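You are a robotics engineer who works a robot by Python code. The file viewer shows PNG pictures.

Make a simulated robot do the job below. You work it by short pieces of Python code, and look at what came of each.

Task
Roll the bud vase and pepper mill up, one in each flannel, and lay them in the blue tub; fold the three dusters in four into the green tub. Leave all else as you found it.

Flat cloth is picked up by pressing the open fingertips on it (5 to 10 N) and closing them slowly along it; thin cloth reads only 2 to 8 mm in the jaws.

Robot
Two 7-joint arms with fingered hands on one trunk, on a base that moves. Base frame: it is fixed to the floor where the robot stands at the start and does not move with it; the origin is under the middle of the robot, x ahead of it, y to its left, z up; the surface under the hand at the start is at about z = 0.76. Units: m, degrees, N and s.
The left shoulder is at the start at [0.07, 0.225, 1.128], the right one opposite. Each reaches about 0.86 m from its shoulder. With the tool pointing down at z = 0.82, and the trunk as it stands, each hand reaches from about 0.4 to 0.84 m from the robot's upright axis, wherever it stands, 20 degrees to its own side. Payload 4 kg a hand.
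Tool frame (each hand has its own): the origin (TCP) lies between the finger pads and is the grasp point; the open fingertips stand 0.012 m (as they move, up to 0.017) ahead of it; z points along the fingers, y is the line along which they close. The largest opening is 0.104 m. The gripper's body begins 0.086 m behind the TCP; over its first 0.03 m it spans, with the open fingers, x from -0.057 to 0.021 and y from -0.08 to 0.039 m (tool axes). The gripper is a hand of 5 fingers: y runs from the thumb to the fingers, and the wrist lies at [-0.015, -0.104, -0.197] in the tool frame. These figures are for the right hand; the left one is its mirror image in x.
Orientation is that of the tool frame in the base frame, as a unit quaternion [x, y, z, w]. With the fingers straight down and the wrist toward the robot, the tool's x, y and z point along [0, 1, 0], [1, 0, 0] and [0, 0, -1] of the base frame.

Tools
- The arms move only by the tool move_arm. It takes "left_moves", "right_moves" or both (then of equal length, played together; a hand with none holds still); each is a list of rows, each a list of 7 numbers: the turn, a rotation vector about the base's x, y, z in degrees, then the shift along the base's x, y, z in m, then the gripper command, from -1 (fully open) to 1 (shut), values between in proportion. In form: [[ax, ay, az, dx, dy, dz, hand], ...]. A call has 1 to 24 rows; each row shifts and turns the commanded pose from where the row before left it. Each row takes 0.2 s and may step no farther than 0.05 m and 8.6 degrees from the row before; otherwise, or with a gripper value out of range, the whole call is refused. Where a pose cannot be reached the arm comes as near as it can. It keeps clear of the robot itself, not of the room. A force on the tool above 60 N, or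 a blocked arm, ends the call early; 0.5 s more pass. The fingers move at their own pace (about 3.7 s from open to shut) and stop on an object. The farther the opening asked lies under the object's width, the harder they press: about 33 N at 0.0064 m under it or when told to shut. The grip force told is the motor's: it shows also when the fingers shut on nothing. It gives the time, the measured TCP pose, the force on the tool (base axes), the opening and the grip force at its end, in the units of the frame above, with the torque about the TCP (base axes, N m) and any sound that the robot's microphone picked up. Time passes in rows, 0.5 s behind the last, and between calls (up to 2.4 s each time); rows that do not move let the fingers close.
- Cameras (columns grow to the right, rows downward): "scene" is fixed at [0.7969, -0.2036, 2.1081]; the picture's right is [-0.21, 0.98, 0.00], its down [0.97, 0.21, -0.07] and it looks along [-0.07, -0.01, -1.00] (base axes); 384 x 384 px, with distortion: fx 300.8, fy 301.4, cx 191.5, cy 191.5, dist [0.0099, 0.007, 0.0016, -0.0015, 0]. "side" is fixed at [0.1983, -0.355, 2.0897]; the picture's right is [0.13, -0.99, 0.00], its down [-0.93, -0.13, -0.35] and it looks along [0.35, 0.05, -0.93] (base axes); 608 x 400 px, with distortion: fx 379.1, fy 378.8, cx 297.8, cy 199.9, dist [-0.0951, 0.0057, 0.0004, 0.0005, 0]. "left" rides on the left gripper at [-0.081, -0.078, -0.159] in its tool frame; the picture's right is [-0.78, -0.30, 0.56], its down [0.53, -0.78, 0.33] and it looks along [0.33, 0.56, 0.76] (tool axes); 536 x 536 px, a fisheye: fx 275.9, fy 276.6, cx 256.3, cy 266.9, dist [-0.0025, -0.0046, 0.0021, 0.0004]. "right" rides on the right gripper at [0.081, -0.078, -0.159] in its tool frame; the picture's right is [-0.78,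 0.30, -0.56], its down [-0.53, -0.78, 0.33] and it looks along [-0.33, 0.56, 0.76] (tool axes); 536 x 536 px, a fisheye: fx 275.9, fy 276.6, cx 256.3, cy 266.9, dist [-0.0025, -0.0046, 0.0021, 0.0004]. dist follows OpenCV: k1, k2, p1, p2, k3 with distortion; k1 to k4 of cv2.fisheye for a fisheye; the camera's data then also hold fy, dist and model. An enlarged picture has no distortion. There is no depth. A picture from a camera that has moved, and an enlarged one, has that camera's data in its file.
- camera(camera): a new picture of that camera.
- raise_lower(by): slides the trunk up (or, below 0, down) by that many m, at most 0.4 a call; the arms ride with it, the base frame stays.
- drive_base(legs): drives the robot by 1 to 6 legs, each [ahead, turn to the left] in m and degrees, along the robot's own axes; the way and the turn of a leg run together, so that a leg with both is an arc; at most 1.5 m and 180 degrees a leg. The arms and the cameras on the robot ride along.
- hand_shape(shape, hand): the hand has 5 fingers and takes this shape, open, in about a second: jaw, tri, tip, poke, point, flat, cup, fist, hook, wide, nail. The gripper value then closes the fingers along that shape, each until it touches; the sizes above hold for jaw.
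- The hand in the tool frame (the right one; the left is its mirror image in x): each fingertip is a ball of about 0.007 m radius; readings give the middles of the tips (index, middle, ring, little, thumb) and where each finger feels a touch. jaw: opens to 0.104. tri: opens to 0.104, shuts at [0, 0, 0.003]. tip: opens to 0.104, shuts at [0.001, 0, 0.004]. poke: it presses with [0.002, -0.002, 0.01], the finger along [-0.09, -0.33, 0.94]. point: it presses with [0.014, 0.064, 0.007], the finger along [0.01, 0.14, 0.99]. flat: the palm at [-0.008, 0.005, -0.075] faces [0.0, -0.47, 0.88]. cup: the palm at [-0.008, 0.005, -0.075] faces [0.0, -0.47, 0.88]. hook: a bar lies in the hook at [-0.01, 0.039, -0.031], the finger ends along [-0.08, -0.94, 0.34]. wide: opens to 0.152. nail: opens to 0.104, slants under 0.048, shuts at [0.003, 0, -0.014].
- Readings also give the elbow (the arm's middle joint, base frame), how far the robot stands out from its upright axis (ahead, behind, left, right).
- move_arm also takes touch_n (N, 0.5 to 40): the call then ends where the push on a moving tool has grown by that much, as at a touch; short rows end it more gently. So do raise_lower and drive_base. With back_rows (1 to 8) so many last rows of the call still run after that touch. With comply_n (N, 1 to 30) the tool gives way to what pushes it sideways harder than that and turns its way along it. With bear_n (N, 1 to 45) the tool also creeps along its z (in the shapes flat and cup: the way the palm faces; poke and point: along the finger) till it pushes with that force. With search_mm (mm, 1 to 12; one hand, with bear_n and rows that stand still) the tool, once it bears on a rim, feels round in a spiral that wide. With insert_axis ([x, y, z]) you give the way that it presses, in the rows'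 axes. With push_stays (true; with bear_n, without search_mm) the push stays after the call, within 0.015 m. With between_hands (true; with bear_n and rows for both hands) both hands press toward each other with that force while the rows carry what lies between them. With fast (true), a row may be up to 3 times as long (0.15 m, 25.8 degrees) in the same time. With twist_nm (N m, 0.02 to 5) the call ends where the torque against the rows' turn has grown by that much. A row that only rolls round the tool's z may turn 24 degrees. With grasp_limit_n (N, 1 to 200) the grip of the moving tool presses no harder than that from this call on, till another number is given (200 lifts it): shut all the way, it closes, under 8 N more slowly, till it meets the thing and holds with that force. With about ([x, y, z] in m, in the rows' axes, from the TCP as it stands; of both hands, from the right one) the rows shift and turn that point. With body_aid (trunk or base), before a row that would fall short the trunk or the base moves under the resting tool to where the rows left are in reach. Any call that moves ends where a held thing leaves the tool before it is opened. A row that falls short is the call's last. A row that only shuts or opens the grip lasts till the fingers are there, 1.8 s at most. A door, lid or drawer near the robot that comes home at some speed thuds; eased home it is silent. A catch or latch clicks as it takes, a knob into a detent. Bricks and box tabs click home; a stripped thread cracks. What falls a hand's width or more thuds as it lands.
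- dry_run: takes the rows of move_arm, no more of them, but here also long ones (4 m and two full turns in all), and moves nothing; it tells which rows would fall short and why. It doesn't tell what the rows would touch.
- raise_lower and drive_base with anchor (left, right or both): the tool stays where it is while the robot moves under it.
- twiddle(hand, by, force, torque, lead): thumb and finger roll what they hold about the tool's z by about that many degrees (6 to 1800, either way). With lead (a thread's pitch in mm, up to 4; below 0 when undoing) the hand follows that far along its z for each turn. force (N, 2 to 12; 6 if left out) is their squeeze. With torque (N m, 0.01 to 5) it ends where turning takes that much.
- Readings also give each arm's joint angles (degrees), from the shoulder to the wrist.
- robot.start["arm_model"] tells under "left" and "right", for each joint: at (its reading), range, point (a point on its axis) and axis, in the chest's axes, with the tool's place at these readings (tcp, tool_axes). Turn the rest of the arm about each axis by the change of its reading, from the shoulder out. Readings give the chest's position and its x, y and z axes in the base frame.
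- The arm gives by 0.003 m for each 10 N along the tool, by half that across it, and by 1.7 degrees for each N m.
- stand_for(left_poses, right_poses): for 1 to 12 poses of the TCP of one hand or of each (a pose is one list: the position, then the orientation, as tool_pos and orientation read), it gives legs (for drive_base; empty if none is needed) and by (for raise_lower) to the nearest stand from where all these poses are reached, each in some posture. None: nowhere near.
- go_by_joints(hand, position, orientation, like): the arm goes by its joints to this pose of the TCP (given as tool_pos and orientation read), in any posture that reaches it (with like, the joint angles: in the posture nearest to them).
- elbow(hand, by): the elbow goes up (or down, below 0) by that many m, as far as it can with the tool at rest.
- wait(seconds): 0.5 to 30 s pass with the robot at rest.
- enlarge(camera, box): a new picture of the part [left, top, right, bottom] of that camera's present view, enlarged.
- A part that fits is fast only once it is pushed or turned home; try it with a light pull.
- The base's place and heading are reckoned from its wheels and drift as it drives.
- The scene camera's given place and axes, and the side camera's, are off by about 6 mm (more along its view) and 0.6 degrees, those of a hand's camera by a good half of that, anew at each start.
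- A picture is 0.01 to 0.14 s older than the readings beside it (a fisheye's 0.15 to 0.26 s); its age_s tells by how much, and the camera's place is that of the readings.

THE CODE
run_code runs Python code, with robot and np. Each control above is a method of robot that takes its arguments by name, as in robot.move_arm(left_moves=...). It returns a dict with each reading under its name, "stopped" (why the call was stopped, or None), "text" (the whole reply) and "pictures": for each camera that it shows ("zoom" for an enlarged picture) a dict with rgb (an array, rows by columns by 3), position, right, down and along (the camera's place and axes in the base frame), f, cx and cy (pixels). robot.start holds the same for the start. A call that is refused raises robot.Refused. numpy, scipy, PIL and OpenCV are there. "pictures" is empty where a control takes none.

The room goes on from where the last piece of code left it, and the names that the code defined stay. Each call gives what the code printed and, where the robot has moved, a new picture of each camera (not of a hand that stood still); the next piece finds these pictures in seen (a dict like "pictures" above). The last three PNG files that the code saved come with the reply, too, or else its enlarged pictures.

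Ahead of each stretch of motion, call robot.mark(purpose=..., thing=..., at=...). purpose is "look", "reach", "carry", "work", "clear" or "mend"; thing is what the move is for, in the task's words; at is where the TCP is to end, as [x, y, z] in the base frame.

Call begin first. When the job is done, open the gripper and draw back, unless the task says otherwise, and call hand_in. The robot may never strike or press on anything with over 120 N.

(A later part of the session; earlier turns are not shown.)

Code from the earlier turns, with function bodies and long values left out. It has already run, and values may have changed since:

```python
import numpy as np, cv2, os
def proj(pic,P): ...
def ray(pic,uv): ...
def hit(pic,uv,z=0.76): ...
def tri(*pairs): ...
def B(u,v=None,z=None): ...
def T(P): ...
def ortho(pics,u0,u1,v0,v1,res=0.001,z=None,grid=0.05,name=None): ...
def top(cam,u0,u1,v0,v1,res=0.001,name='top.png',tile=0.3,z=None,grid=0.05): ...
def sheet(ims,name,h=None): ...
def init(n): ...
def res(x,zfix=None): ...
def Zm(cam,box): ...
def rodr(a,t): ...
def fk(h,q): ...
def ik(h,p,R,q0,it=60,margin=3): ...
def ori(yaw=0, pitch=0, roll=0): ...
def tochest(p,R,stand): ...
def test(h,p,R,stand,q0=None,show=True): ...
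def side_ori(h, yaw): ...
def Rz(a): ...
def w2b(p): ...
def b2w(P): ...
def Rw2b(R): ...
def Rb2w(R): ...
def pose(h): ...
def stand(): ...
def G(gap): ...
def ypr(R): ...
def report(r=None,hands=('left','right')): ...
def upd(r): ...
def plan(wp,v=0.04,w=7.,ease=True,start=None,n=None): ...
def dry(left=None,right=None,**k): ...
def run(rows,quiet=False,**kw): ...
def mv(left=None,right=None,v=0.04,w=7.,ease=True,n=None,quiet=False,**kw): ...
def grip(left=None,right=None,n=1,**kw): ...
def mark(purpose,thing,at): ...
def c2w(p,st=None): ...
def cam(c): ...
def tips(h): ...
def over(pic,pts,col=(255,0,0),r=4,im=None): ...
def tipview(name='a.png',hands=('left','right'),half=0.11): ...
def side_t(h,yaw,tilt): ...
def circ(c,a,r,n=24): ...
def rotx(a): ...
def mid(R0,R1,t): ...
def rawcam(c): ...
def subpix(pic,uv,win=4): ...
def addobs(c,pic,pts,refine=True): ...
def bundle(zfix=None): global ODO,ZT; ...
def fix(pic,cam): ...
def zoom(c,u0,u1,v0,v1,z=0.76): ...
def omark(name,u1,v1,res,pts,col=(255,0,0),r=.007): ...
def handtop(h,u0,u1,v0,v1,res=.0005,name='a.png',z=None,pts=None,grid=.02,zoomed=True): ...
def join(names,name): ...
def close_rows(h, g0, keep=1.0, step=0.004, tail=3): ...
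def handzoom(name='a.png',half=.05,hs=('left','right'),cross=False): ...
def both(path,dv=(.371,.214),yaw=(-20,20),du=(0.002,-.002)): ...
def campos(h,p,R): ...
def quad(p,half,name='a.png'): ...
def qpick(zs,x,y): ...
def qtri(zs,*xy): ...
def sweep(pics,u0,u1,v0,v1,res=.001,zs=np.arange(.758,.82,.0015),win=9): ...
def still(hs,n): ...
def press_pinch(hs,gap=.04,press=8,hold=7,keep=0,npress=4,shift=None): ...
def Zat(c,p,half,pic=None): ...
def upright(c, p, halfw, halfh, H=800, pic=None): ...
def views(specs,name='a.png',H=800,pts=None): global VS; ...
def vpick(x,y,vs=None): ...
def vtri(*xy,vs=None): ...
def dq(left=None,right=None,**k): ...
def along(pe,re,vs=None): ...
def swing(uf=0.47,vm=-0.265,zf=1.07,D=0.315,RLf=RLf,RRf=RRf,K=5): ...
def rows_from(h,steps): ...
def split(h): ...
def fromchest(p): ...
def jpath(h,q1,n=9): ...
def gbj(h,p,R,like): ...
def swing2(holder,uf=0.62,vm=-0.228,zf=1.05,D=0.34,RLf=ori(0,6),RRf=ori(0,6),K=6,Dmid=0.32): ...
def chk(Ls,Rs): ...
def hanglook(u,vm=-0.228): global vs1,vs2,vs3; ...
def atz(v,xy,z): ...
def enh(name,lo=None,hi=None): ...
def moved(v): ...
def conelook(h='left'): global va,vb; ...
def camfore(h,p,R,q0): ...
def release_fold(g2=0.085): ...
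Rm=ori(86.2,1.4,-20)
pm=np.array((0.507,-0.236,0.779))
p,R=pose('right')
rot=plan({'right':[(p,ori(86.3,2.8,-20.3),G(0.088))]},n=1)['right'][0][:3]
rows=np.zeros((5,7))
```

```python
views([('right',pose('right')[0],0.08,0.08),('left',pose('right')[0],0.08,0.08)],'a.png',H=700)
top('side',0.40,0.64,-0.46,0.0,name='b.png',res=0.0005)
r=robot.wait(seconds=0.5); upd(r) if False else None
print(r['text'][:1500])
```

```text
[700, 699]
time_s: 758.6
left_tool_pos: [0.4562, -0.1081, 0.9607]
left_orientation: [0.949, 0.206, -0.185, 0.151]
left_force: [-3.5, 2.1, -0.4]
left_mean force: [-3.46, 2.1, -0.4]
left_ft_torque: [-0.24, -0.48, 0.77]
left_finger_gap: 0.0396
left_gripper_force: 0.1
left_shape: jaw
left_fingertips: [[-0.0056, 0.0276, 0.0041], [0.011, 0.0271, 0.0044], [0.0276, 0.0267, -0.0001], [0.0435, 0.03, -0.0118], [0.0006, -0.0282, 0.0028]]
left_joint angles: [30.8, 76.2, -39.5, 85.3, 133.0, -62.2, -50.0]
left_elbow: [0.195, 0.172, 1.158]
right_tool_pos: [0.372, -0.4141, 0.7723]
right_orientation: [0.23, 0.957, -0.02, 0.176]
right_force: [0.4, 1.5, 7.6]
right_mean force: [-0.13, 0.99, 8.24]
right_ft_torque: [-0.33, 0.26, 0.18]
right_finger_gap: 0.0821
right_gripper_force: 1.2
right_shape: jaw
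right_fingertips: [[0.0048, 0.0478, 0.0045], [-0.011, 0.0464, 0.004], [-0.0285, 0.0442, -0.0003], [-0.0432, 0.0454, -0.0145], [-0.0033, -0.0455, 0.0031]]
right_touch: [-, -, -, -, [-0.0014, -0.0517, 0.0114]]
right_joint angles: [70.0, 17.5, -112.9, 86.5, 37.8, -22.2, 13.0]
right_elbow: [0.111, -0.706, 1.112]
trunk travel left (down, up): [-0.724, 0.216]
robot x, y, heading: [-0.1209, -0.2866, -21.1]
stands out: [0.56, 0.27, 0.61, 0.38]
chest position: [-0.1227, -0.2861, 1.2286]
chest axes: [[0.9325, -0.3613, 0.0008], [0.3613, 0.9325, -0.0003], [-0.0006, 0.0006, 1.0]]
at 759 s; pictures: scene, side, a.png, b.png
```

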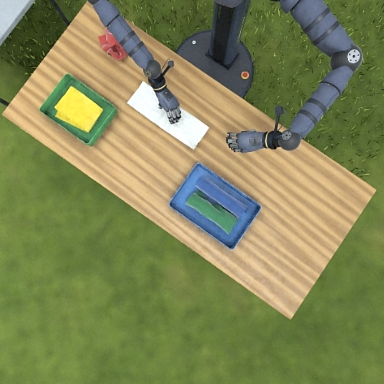

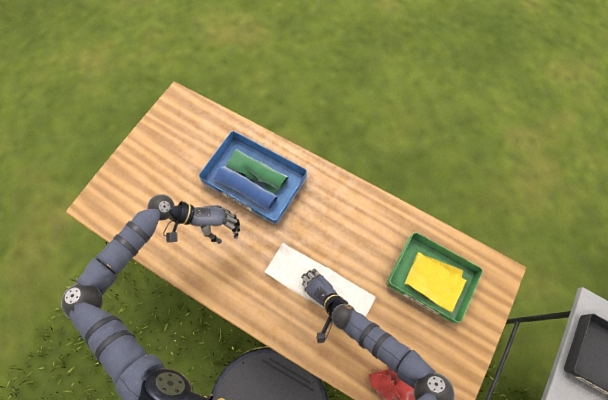

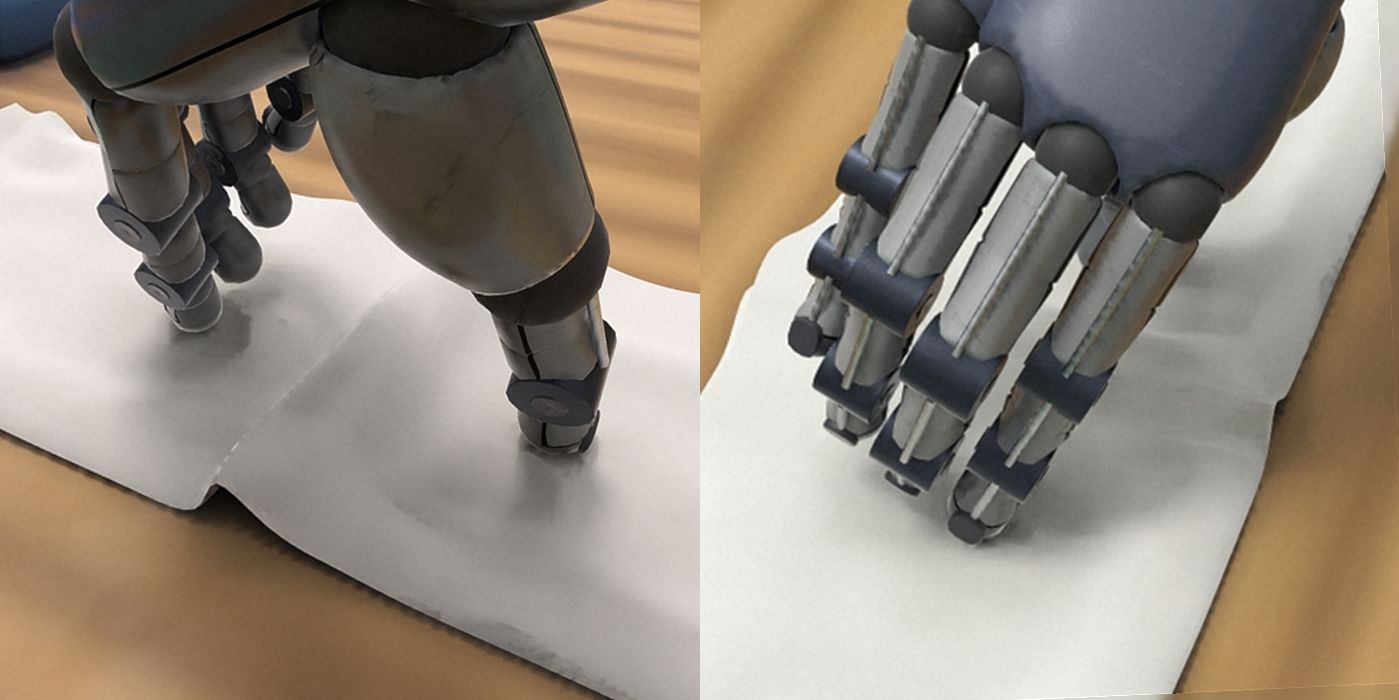

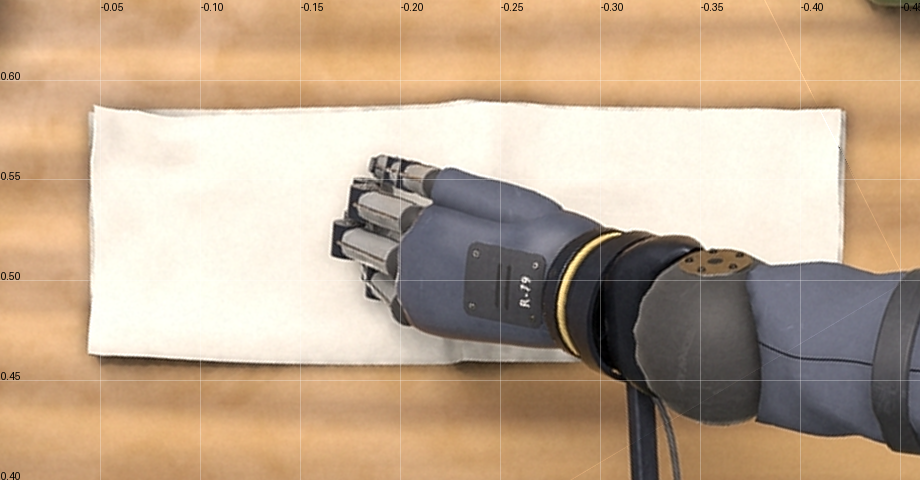

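```python
p,R=pose('right')
rows=np.array(close_rows('right',0.08,keep=0,step=.004),float)
n=len(rows)-5
rot=plan({'right':[(p,ori(86.0,3.6,-20.3),G(0.06))]},n=1)['right'][0][:3]
rows[n-8:n,:3]=rot/8
print(len(rows))
mark('work','white duster',p)
r=run({'right':rows},bear_n=8,grasp_limit_n=25)
split('right')
views([('right',pose('right')[0]+[0,0,0.01],0.07,0.07),('scene',pose('right')[0]+[0.05,0,0],0.06,0.06)],'a.png',H=700)
top('side',0.40,0.64,-0.46,0.0,name='b.png',res=0.0005)
```

```text
23
right p [ 0.5109 -0.2339  0.773 ] ypr [ 86.2   4.1 -20.4] F [-0.1  0.6  9.3] gap 0.0088 gf 24.8 q [  69.   18. -111.   87.   36.  -21.   13.] elb [ 0.38 -0.61  1.1 ]
  > right_touch: [[0.009, 0.0131, 0.0119], -, -, -, -]
  > right joints allow a turn about the tool's z of: [110.0, -20.0]
F [-0.1  0.6  9.3] torque tool [ 0.206  0.148 -0.076] touch [True, False, False, False, False] gap 0.0088
[700, 700]
at 766 s; pictures: scene, right, side, a.png, b.png
```

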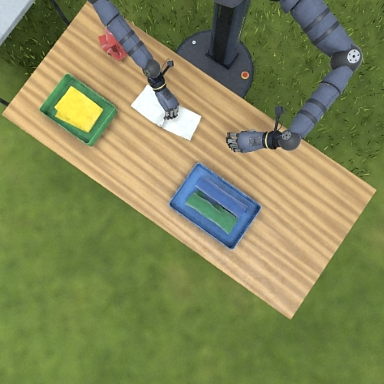

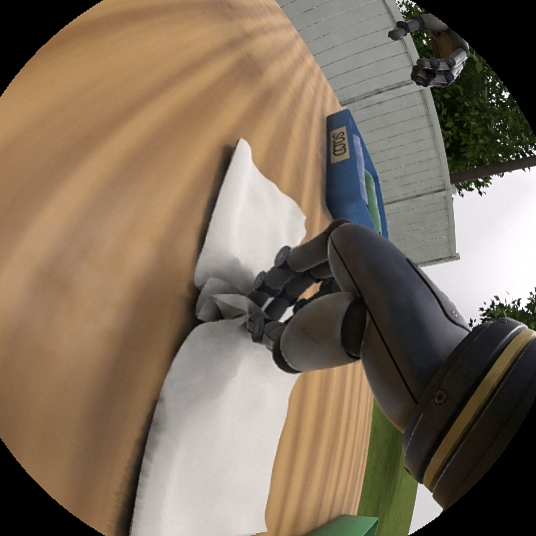

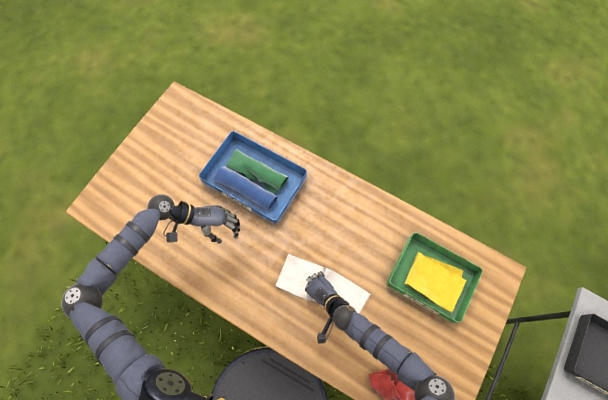

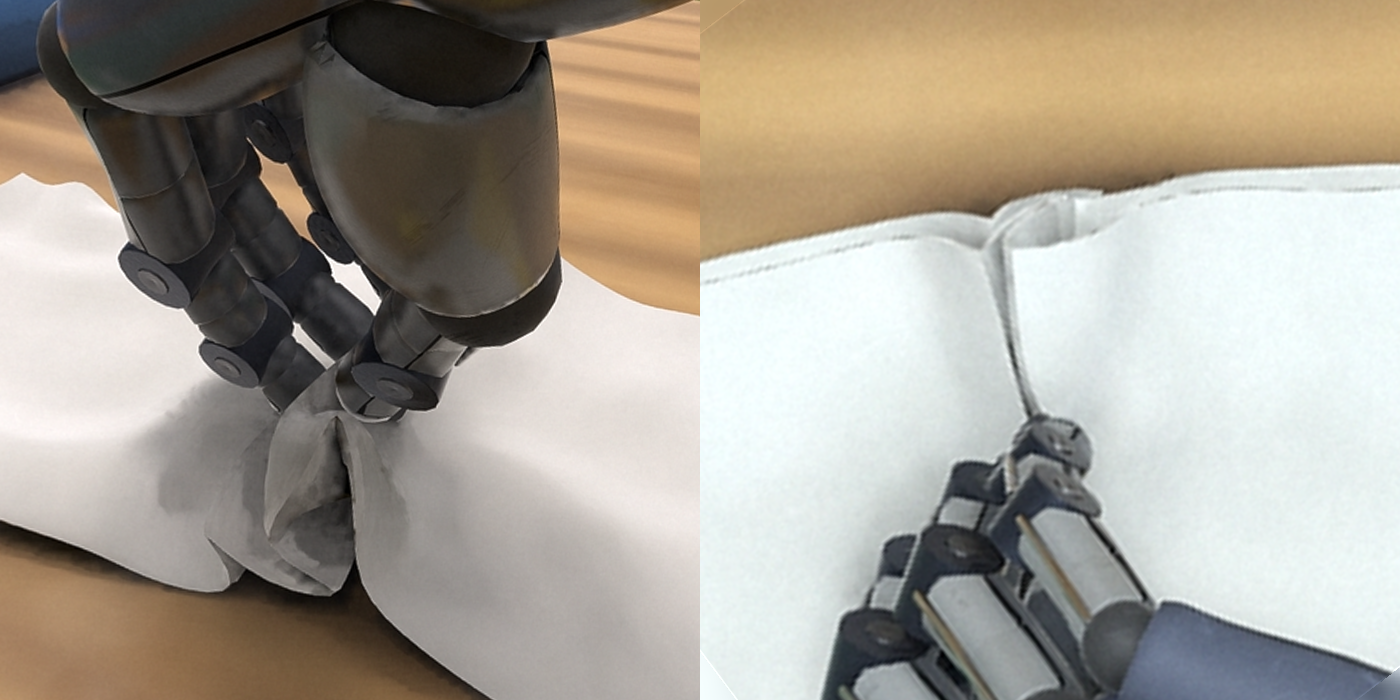

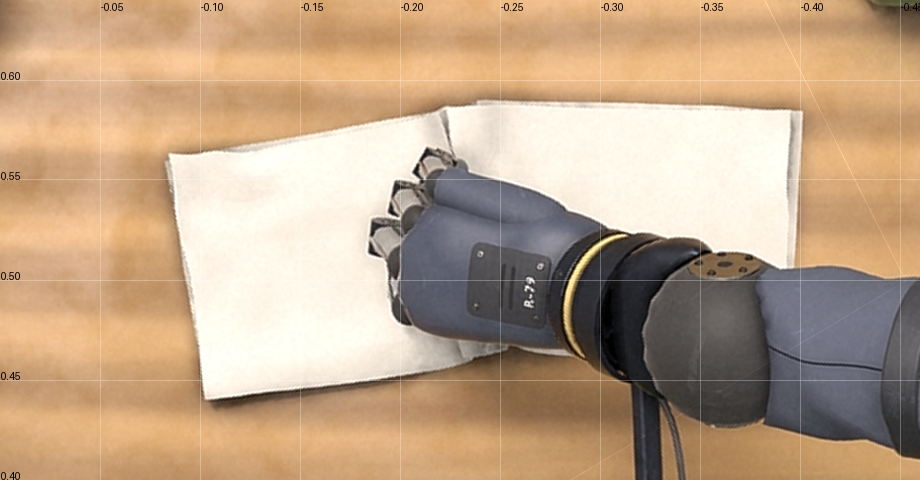

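```python
p=pose('right')[0]
views([('right',p+[-0.02,0,0.0],0.04,0.04),('left',p+[0,0,0.0],0.09,0.07)],'a.png',H=750)
views([('scene',(0.575,-0.235,0.77),0.04,0.035),('side',(0.575,-0.235,0.77),0.04,0.035)],'b.png',H=650); enh('b.png')
top('scene',0.40,0.64,-0.46,0.0,name='c.png',res=0.0004)
```

```text
[750, 964]
[742, 742]
at 766 s; pictures: a.png, b.png, c.png
```

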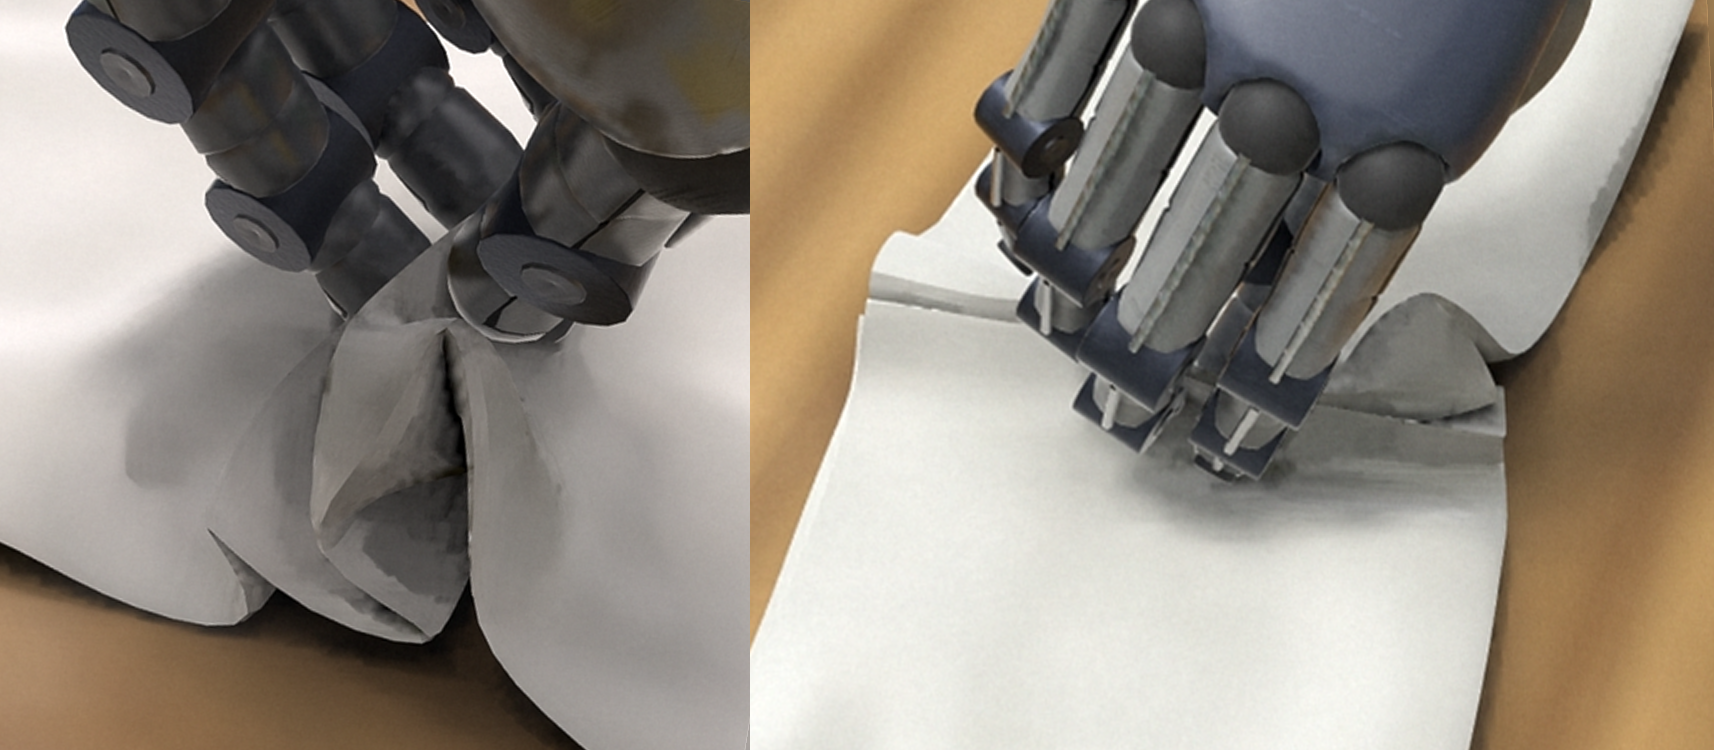

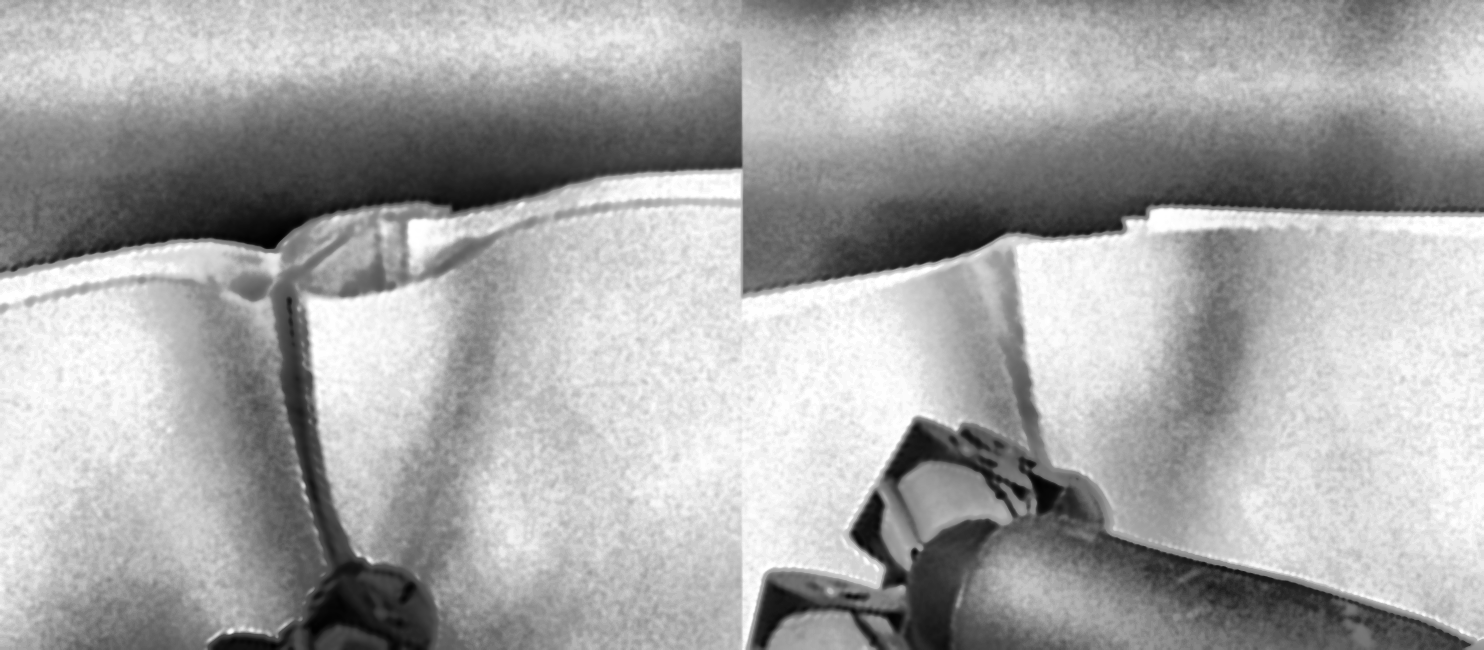

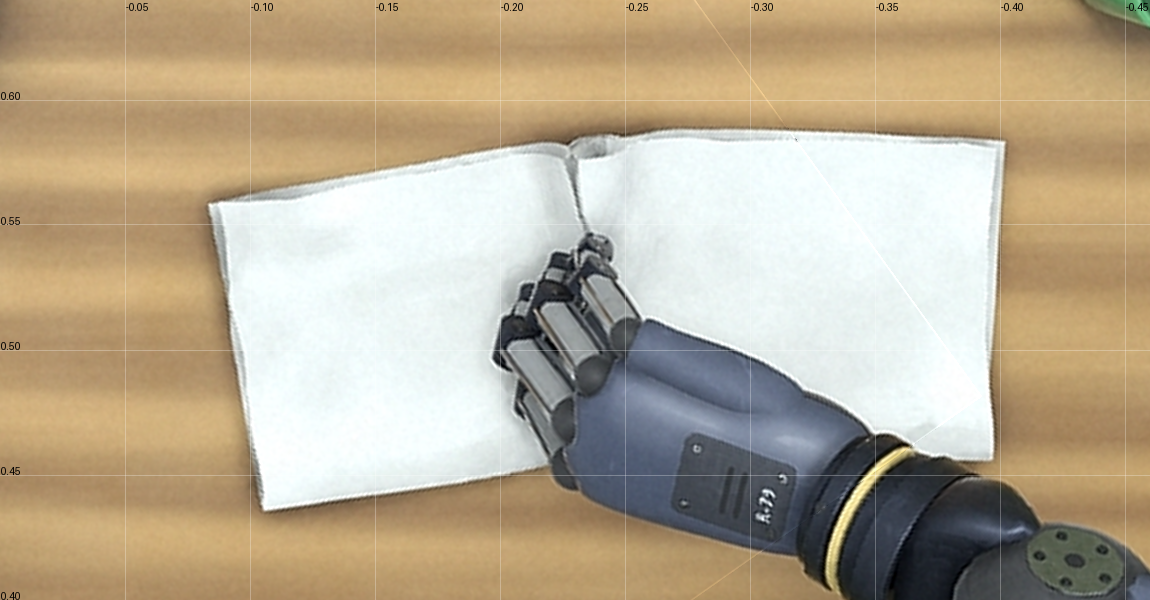

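```python
p,R=pose('right')
gs=np.linspace(0.014,0.096,17)
rows=np.zeros((len(gs)+2,7)); rows[:len(gs),6]=[G(x) for x in gs]; rows[len(gs):,6]=G(gs[-1])
rot=plan({'right':[(p,ori(86.2,2.2,-20.3),G(0.06))]},n=1)['right'][0][:3]
rows[:8,:3]=rot/8
mark('mend','white duster',p)
r=run({'right':rows},bear_n=8)
split('right')
views([('right',pose('right')[0]+[0,0,0.0],0.08,0.08),('left',pose('right')[0],0.09,0.08)],'a.png',H=700)
top('scene',0.40,0.64,-0.46,0.0,name='b.png',res=0.0005)
```

```text
right p [ 0.5097 -0.2357  0.774 ] ypr [ 86.    1.3 -20.1] F [-0.8  0.  10.3] gap 0.0931 gf 0.1 q [  71.   17. -113.   87.   39.  -24.   13.] elb [ 0.39 -0.6   1.11]
  > right joints allow a turn about the tool's z of: [110.0, -20.0]
F [-0.8  0.  10.3] torque tool [ 0.905  0.173 -0.263] touch [True, False, False, False, False] gap 0.0931
[700, 787]
at 771 s; pictures: scene, right, side, a.png, b.png
```

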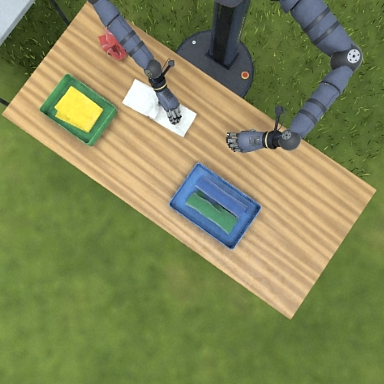

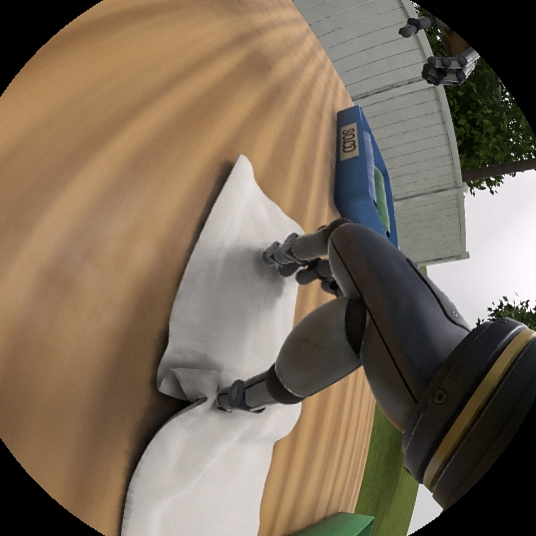

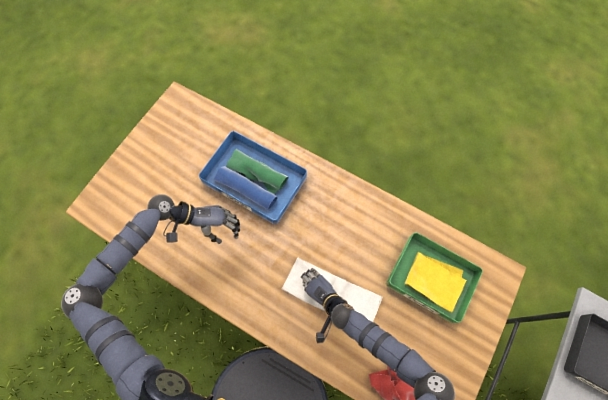

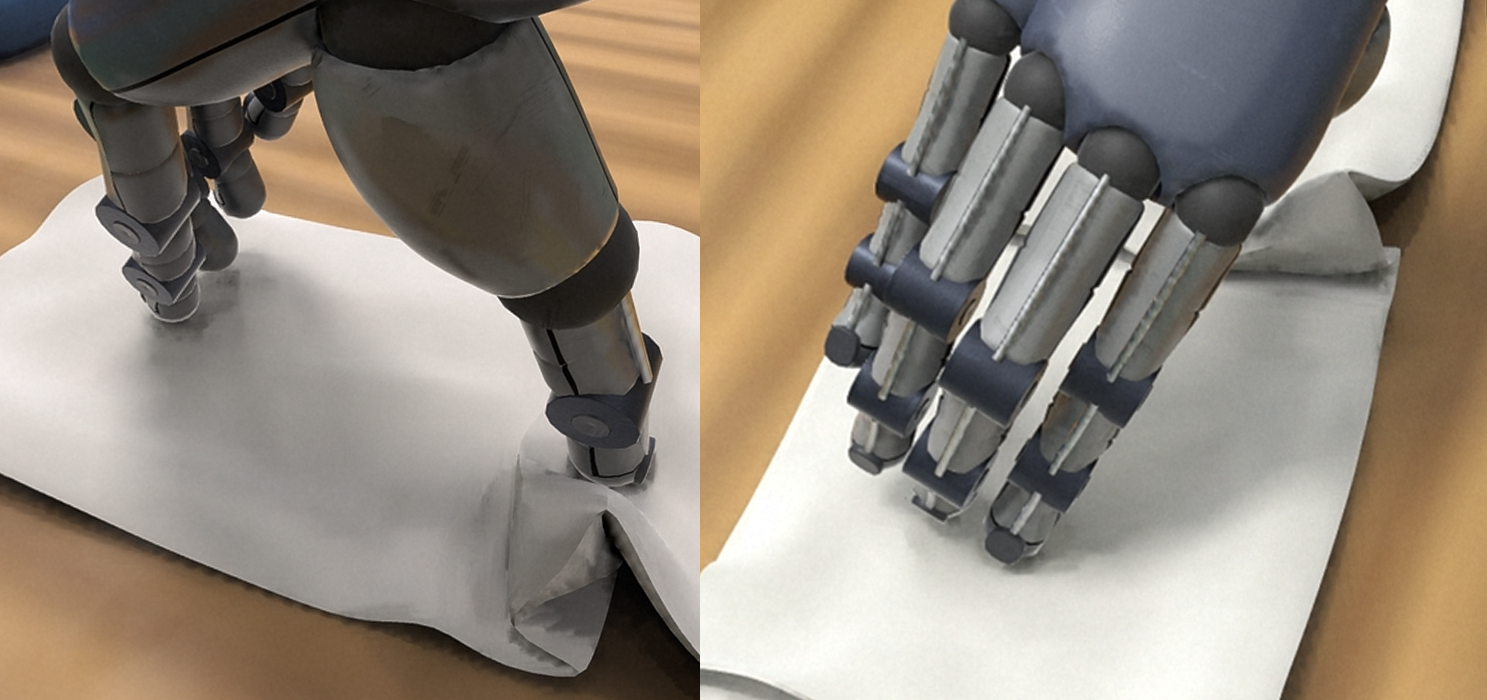

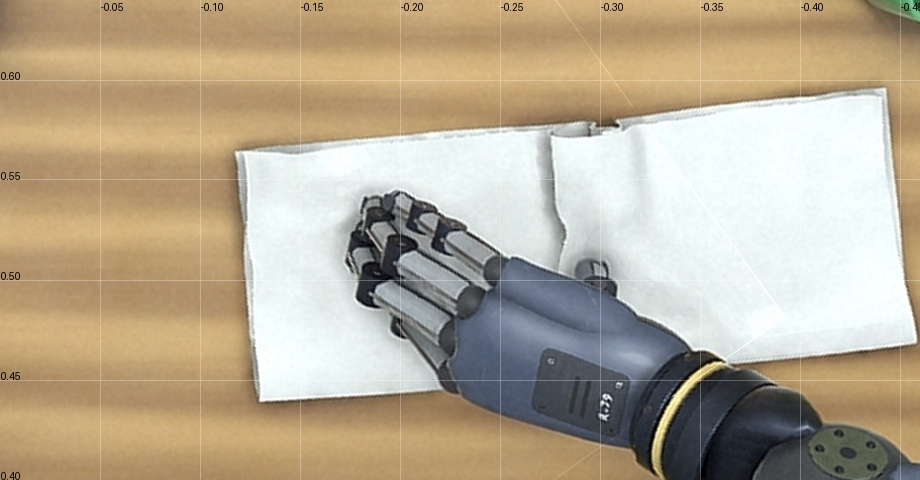

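```python
p,R=pose('right')
Rm=ori(90,2.4,-20)
pm=np.array((0.517,-0.292,0.778))
mark('mend','white duster',pm)
r=mv(right=[(p+[0,-0.002,0.016],R,G(0.088)),(np.array((0.513,-0.26,0.80)),Rm,G(0.07)),(pm+[0,0,0.02],Rm,G(0.046))],n=10,quiet=True)
r=mv(right=[(pm,Rm,G(0.046))],n=3,quiet=True)
r=run({'right':[[0,0,0,0,0,0,G(0.046)]]*5},bear_n=9)
split('right'); print(tips('right')[[0,4]])
views([('right',pose('right')[0]+[0,0,0.0],0.07,0.07),('scene',pose('right')[0],0.08,0.08)],'a.png',H=700)
```

```text
right p [ 0.5192 -0.2916  0.7736] ypr [ 90.2   2.6 -20.3] F [-1.6  0.5  8.6] gap 0.0462 gf 0.1 q [  76.   24. -121.   89.   45.  -12.    6.] elb [ 0.38 -0.64  1.14]
  > right_touch: [-, -, -, -, [0.003, -0.0357, 0.0119]]
  > right joints allow a turn about the tool's z of: [130.0, -10.0]
F [-1.6  0.5  8.6] torque tool [ 0.513  0.174 -0.075] touch [False, False, False, False, True] gap 0.0462
[[ 0.5144 -0.2612  0.7693]
 [ 0.5213 -0.3223  0.7692]]
[700, 700]
at 776 s; pictures: scene, right, side, a.png
```

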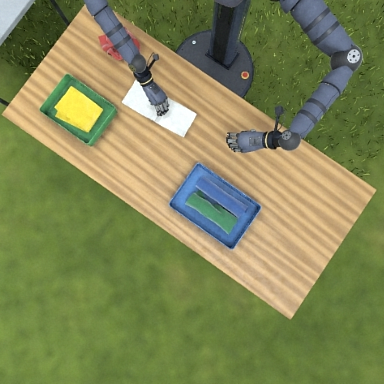

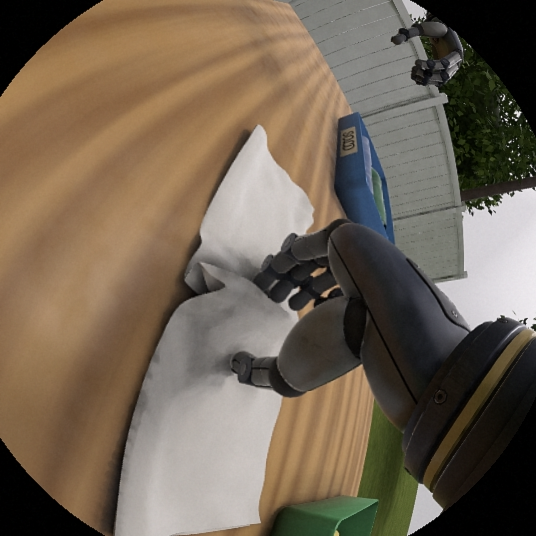

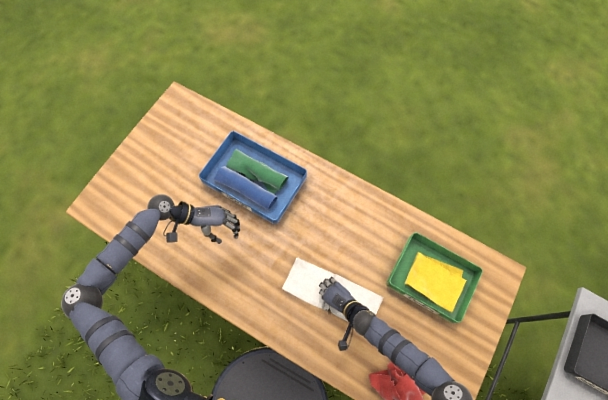

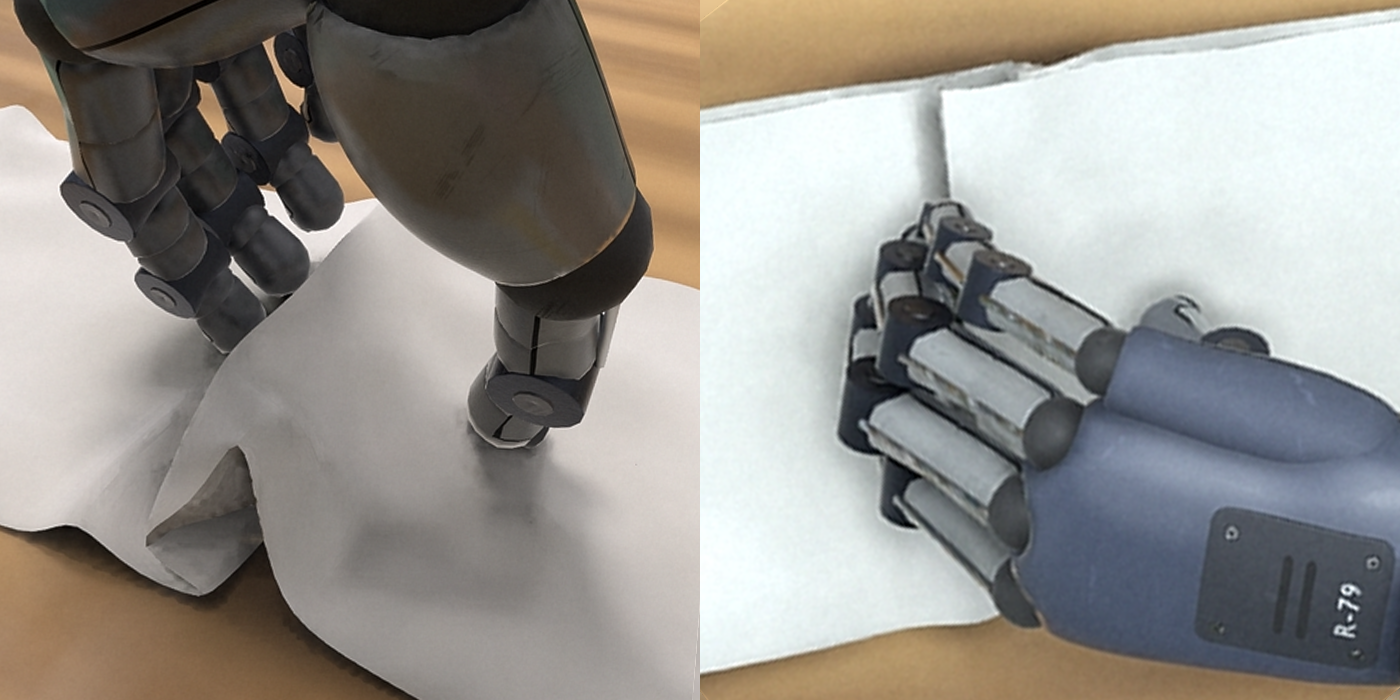

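```python
gs=np.linspace(0.05,0.104,14)
rows=np.zeros((len(gs)+2,7)); rows[:len(gs),6]=[max(-1,G(x)) for x in gs]; rows[len(gs):,6]=-1
r=run({'right':rows},bear_n=9)
split('right'); print(tips('right')[[0,4]])
views([('right',pose('right')[0]+[0,0,0.0],0.08,0.08),('left',pose('right')[0],0.09,0.08)],'a.png',H=700)
top('scene',0.40,0.64,-0.52,-0.06,name='b.png',res=0.0005)
```

```text
right p [ 0.5212 -0.2906  0.7704] ypr [ 90.4   2.2 -20.3] F [-0.1  0.3  9.9] gap 0.0979 gf 0.1 q [  76.   23. -122.   88.   46.  -12.    5.] elb [ 0.39 -0.63  1.14]
  > right joints allow a turn about the tool's z of: [130.0, -10.0]
F [-0.1  0.3  9.9] torque tool [ 0.465  0.135 -0.241] touch [False, False, False, False, True] gap 0.0979
[[ 0.5163 -0.2325  0.7679]
 [ 0.5215 -0.3506  0.7688]]
[700, 787]
at 786 s; pictures: scene, right, side, a.png, b.png
```

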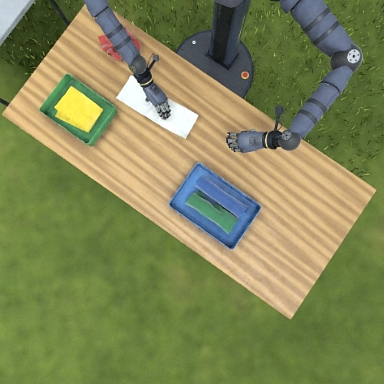

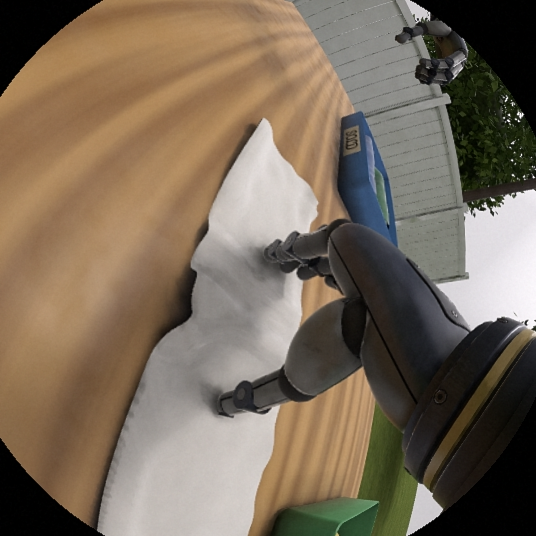

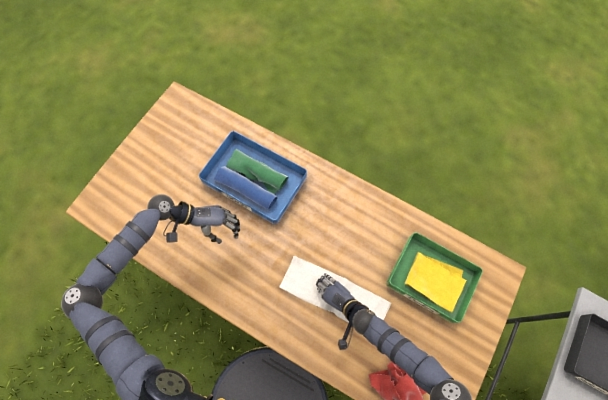

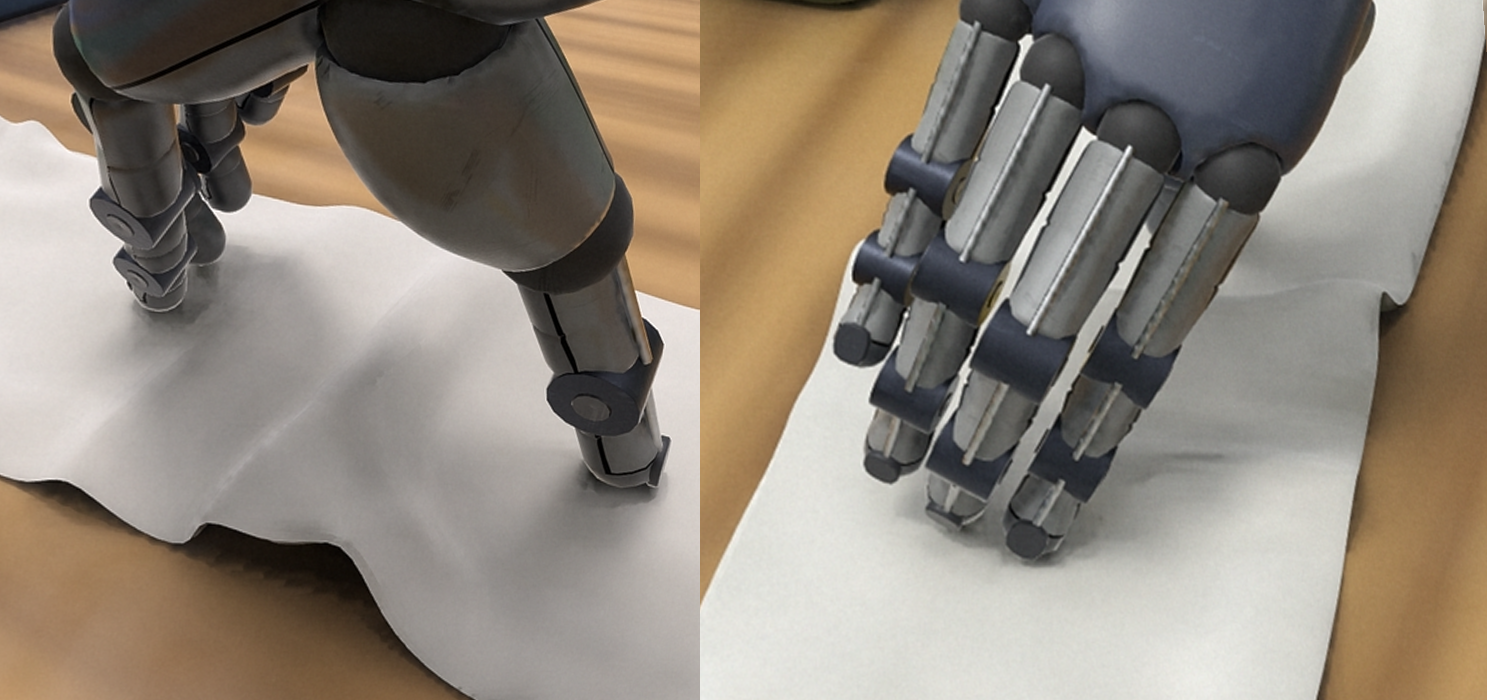

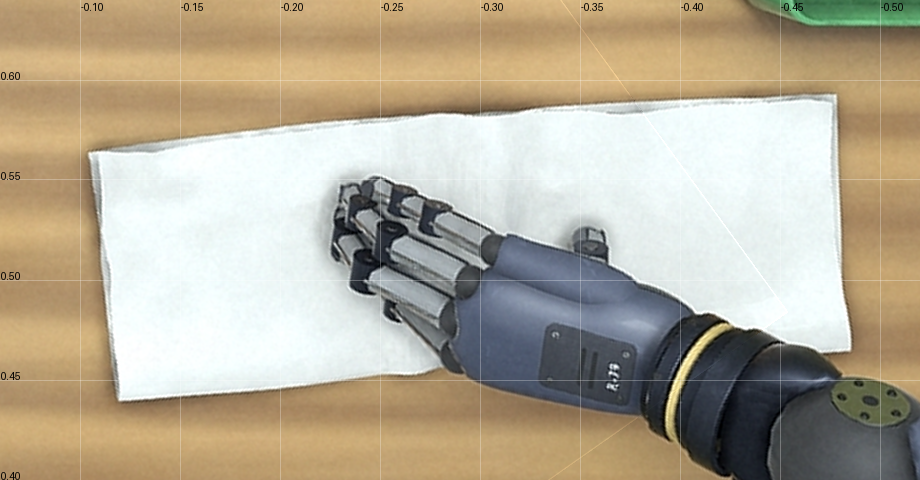

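```python
p,R=pose('right')
Rm=ori(89.5,2.2,-20)
pm=np.array((0.517,-0.2965,0.778))
mark('reach','white duster',pm)
r=mv(right=[(p+[-0.002,0,0.012],R,-1),(pm+[0,0,0.02],Rm,G(0.075)),(pm+[0,0,0.02],Rm,G(0.052))],n=10,quiet=True)
r=mv(right=[(pm,Rm,G(0.052))],n=3,quiet=True)
r=run({'right':[[0,0,0,0,0,0,G(0.052)]]*5},bear_n=9)
split('right'); print(tips('right')[[0,4]])
views([('right',pose('right')[0]+[0,0,0.0],0.07,0.07),('scene',pose('right')[0],0.08,0.08)],'a.png',H=700)
```

```text
right p [ 0.5196 -0.2946  0.7737] ypr [ 89.4   1.9 -20.1] F [-1.  -0.4 10. ] gap 0.0521 gf 0.0 q [  76.   24. -120.   89.   45.  -13.    6.] elb [ 0.38 -0.64  1.14]
  > right_touch: [-, -, -, -, [0.0028, -0.0385, 0.0118]]
  > right joints allow a turn about the tool's z of: [130.0, -10.0]
F [-1.  -0.4 10. ] torque tool [ 0.118  0.202 -0.271] touch [False, False, False, False, True] gap 0.0521
[[ 0.5159 -0.2613  0.7694]
 [ 0.52   -0.3282  0.7702]]
[700, 700]
at 791 s; pictures: scene, right, side, a.png
```

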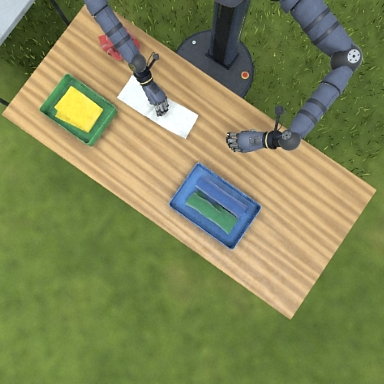

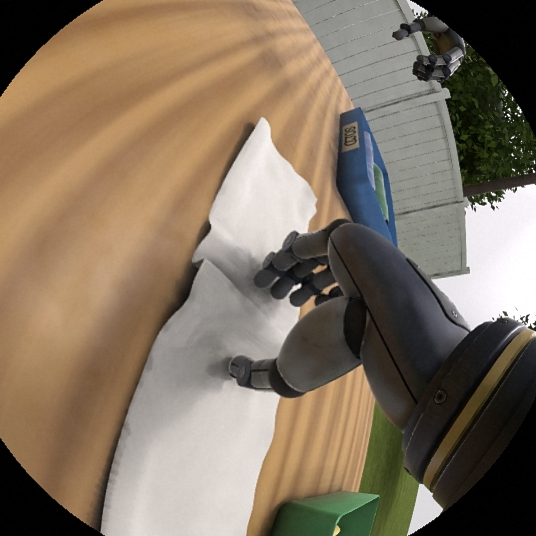

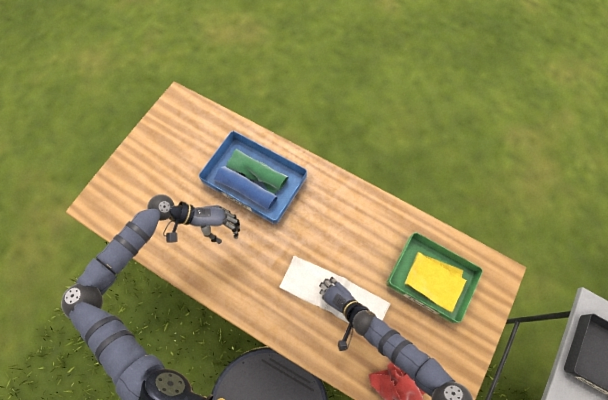

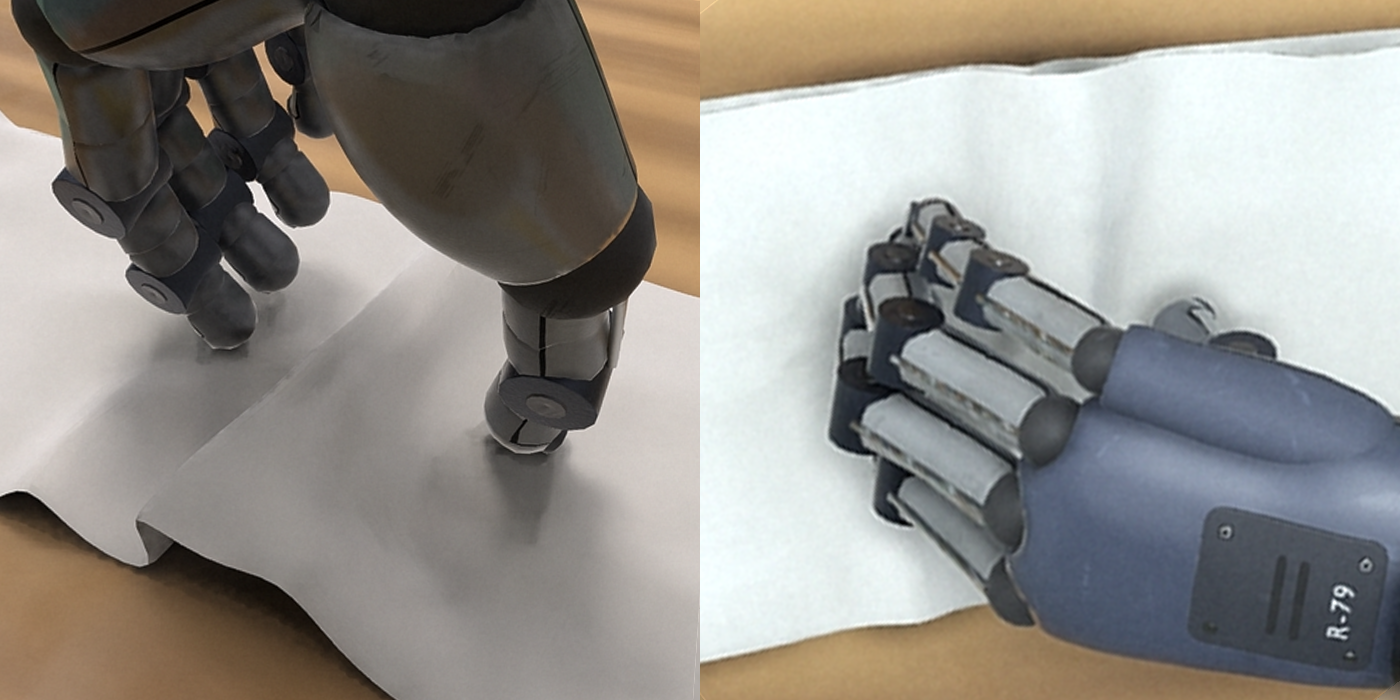

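```python
p,R=pose('right')
rows=np.array(close_rows('right',0.052,keep=0,step=.004),float)
n=len(rows)-5
rot=plan({'right':[(p,ori(89.4,3.3,-20.1),G(0.06))]},n=1)['right'][0][:3]
rows[:n,:3]=rot/n
mark('work','white duster',p)
r=run({'right':rows},bear_n=8,grasp_limit_n=25)
split('right')
views([('right',pose('right')[0]+[0,0,0.0],0.06,0.06),('scene',pose('right')[0]+[0.05,0,0],0.05,0.05)],'a.png',H=700)
top('scene',0.40,0.64,-0.52,-0.06,name='b.png',res=0.0005)
views([('left',pose('right')[0],0.09,0.06)],'c.png',H=600)
```

```text
right p [ 0.5209 -0.2943  0.7736] ypr [ 89.8   3.9 -20.3] F [-1.2 -0.3 10.5] gap 0.0066 gf 25.2 q [  75.   25. -120.   89.   45.  -11.    5.] elb [ 0.38 -0.65  1.14]
  > right_touch: [[0.0102, 0.0124, 0.0117], -, -, -, -]
  > right joints allow a turn about the tool's z of: [130.0, -10.0]
F [-1.2 -0.3 10.5] torque tool [ 0.086  0.133 -0.054] touch [True, False, False, False, False] gap 0.0066
[700, 700]
[899]
at 794 s; pictures: scene, right, side, a.png, b.png, c.png
```

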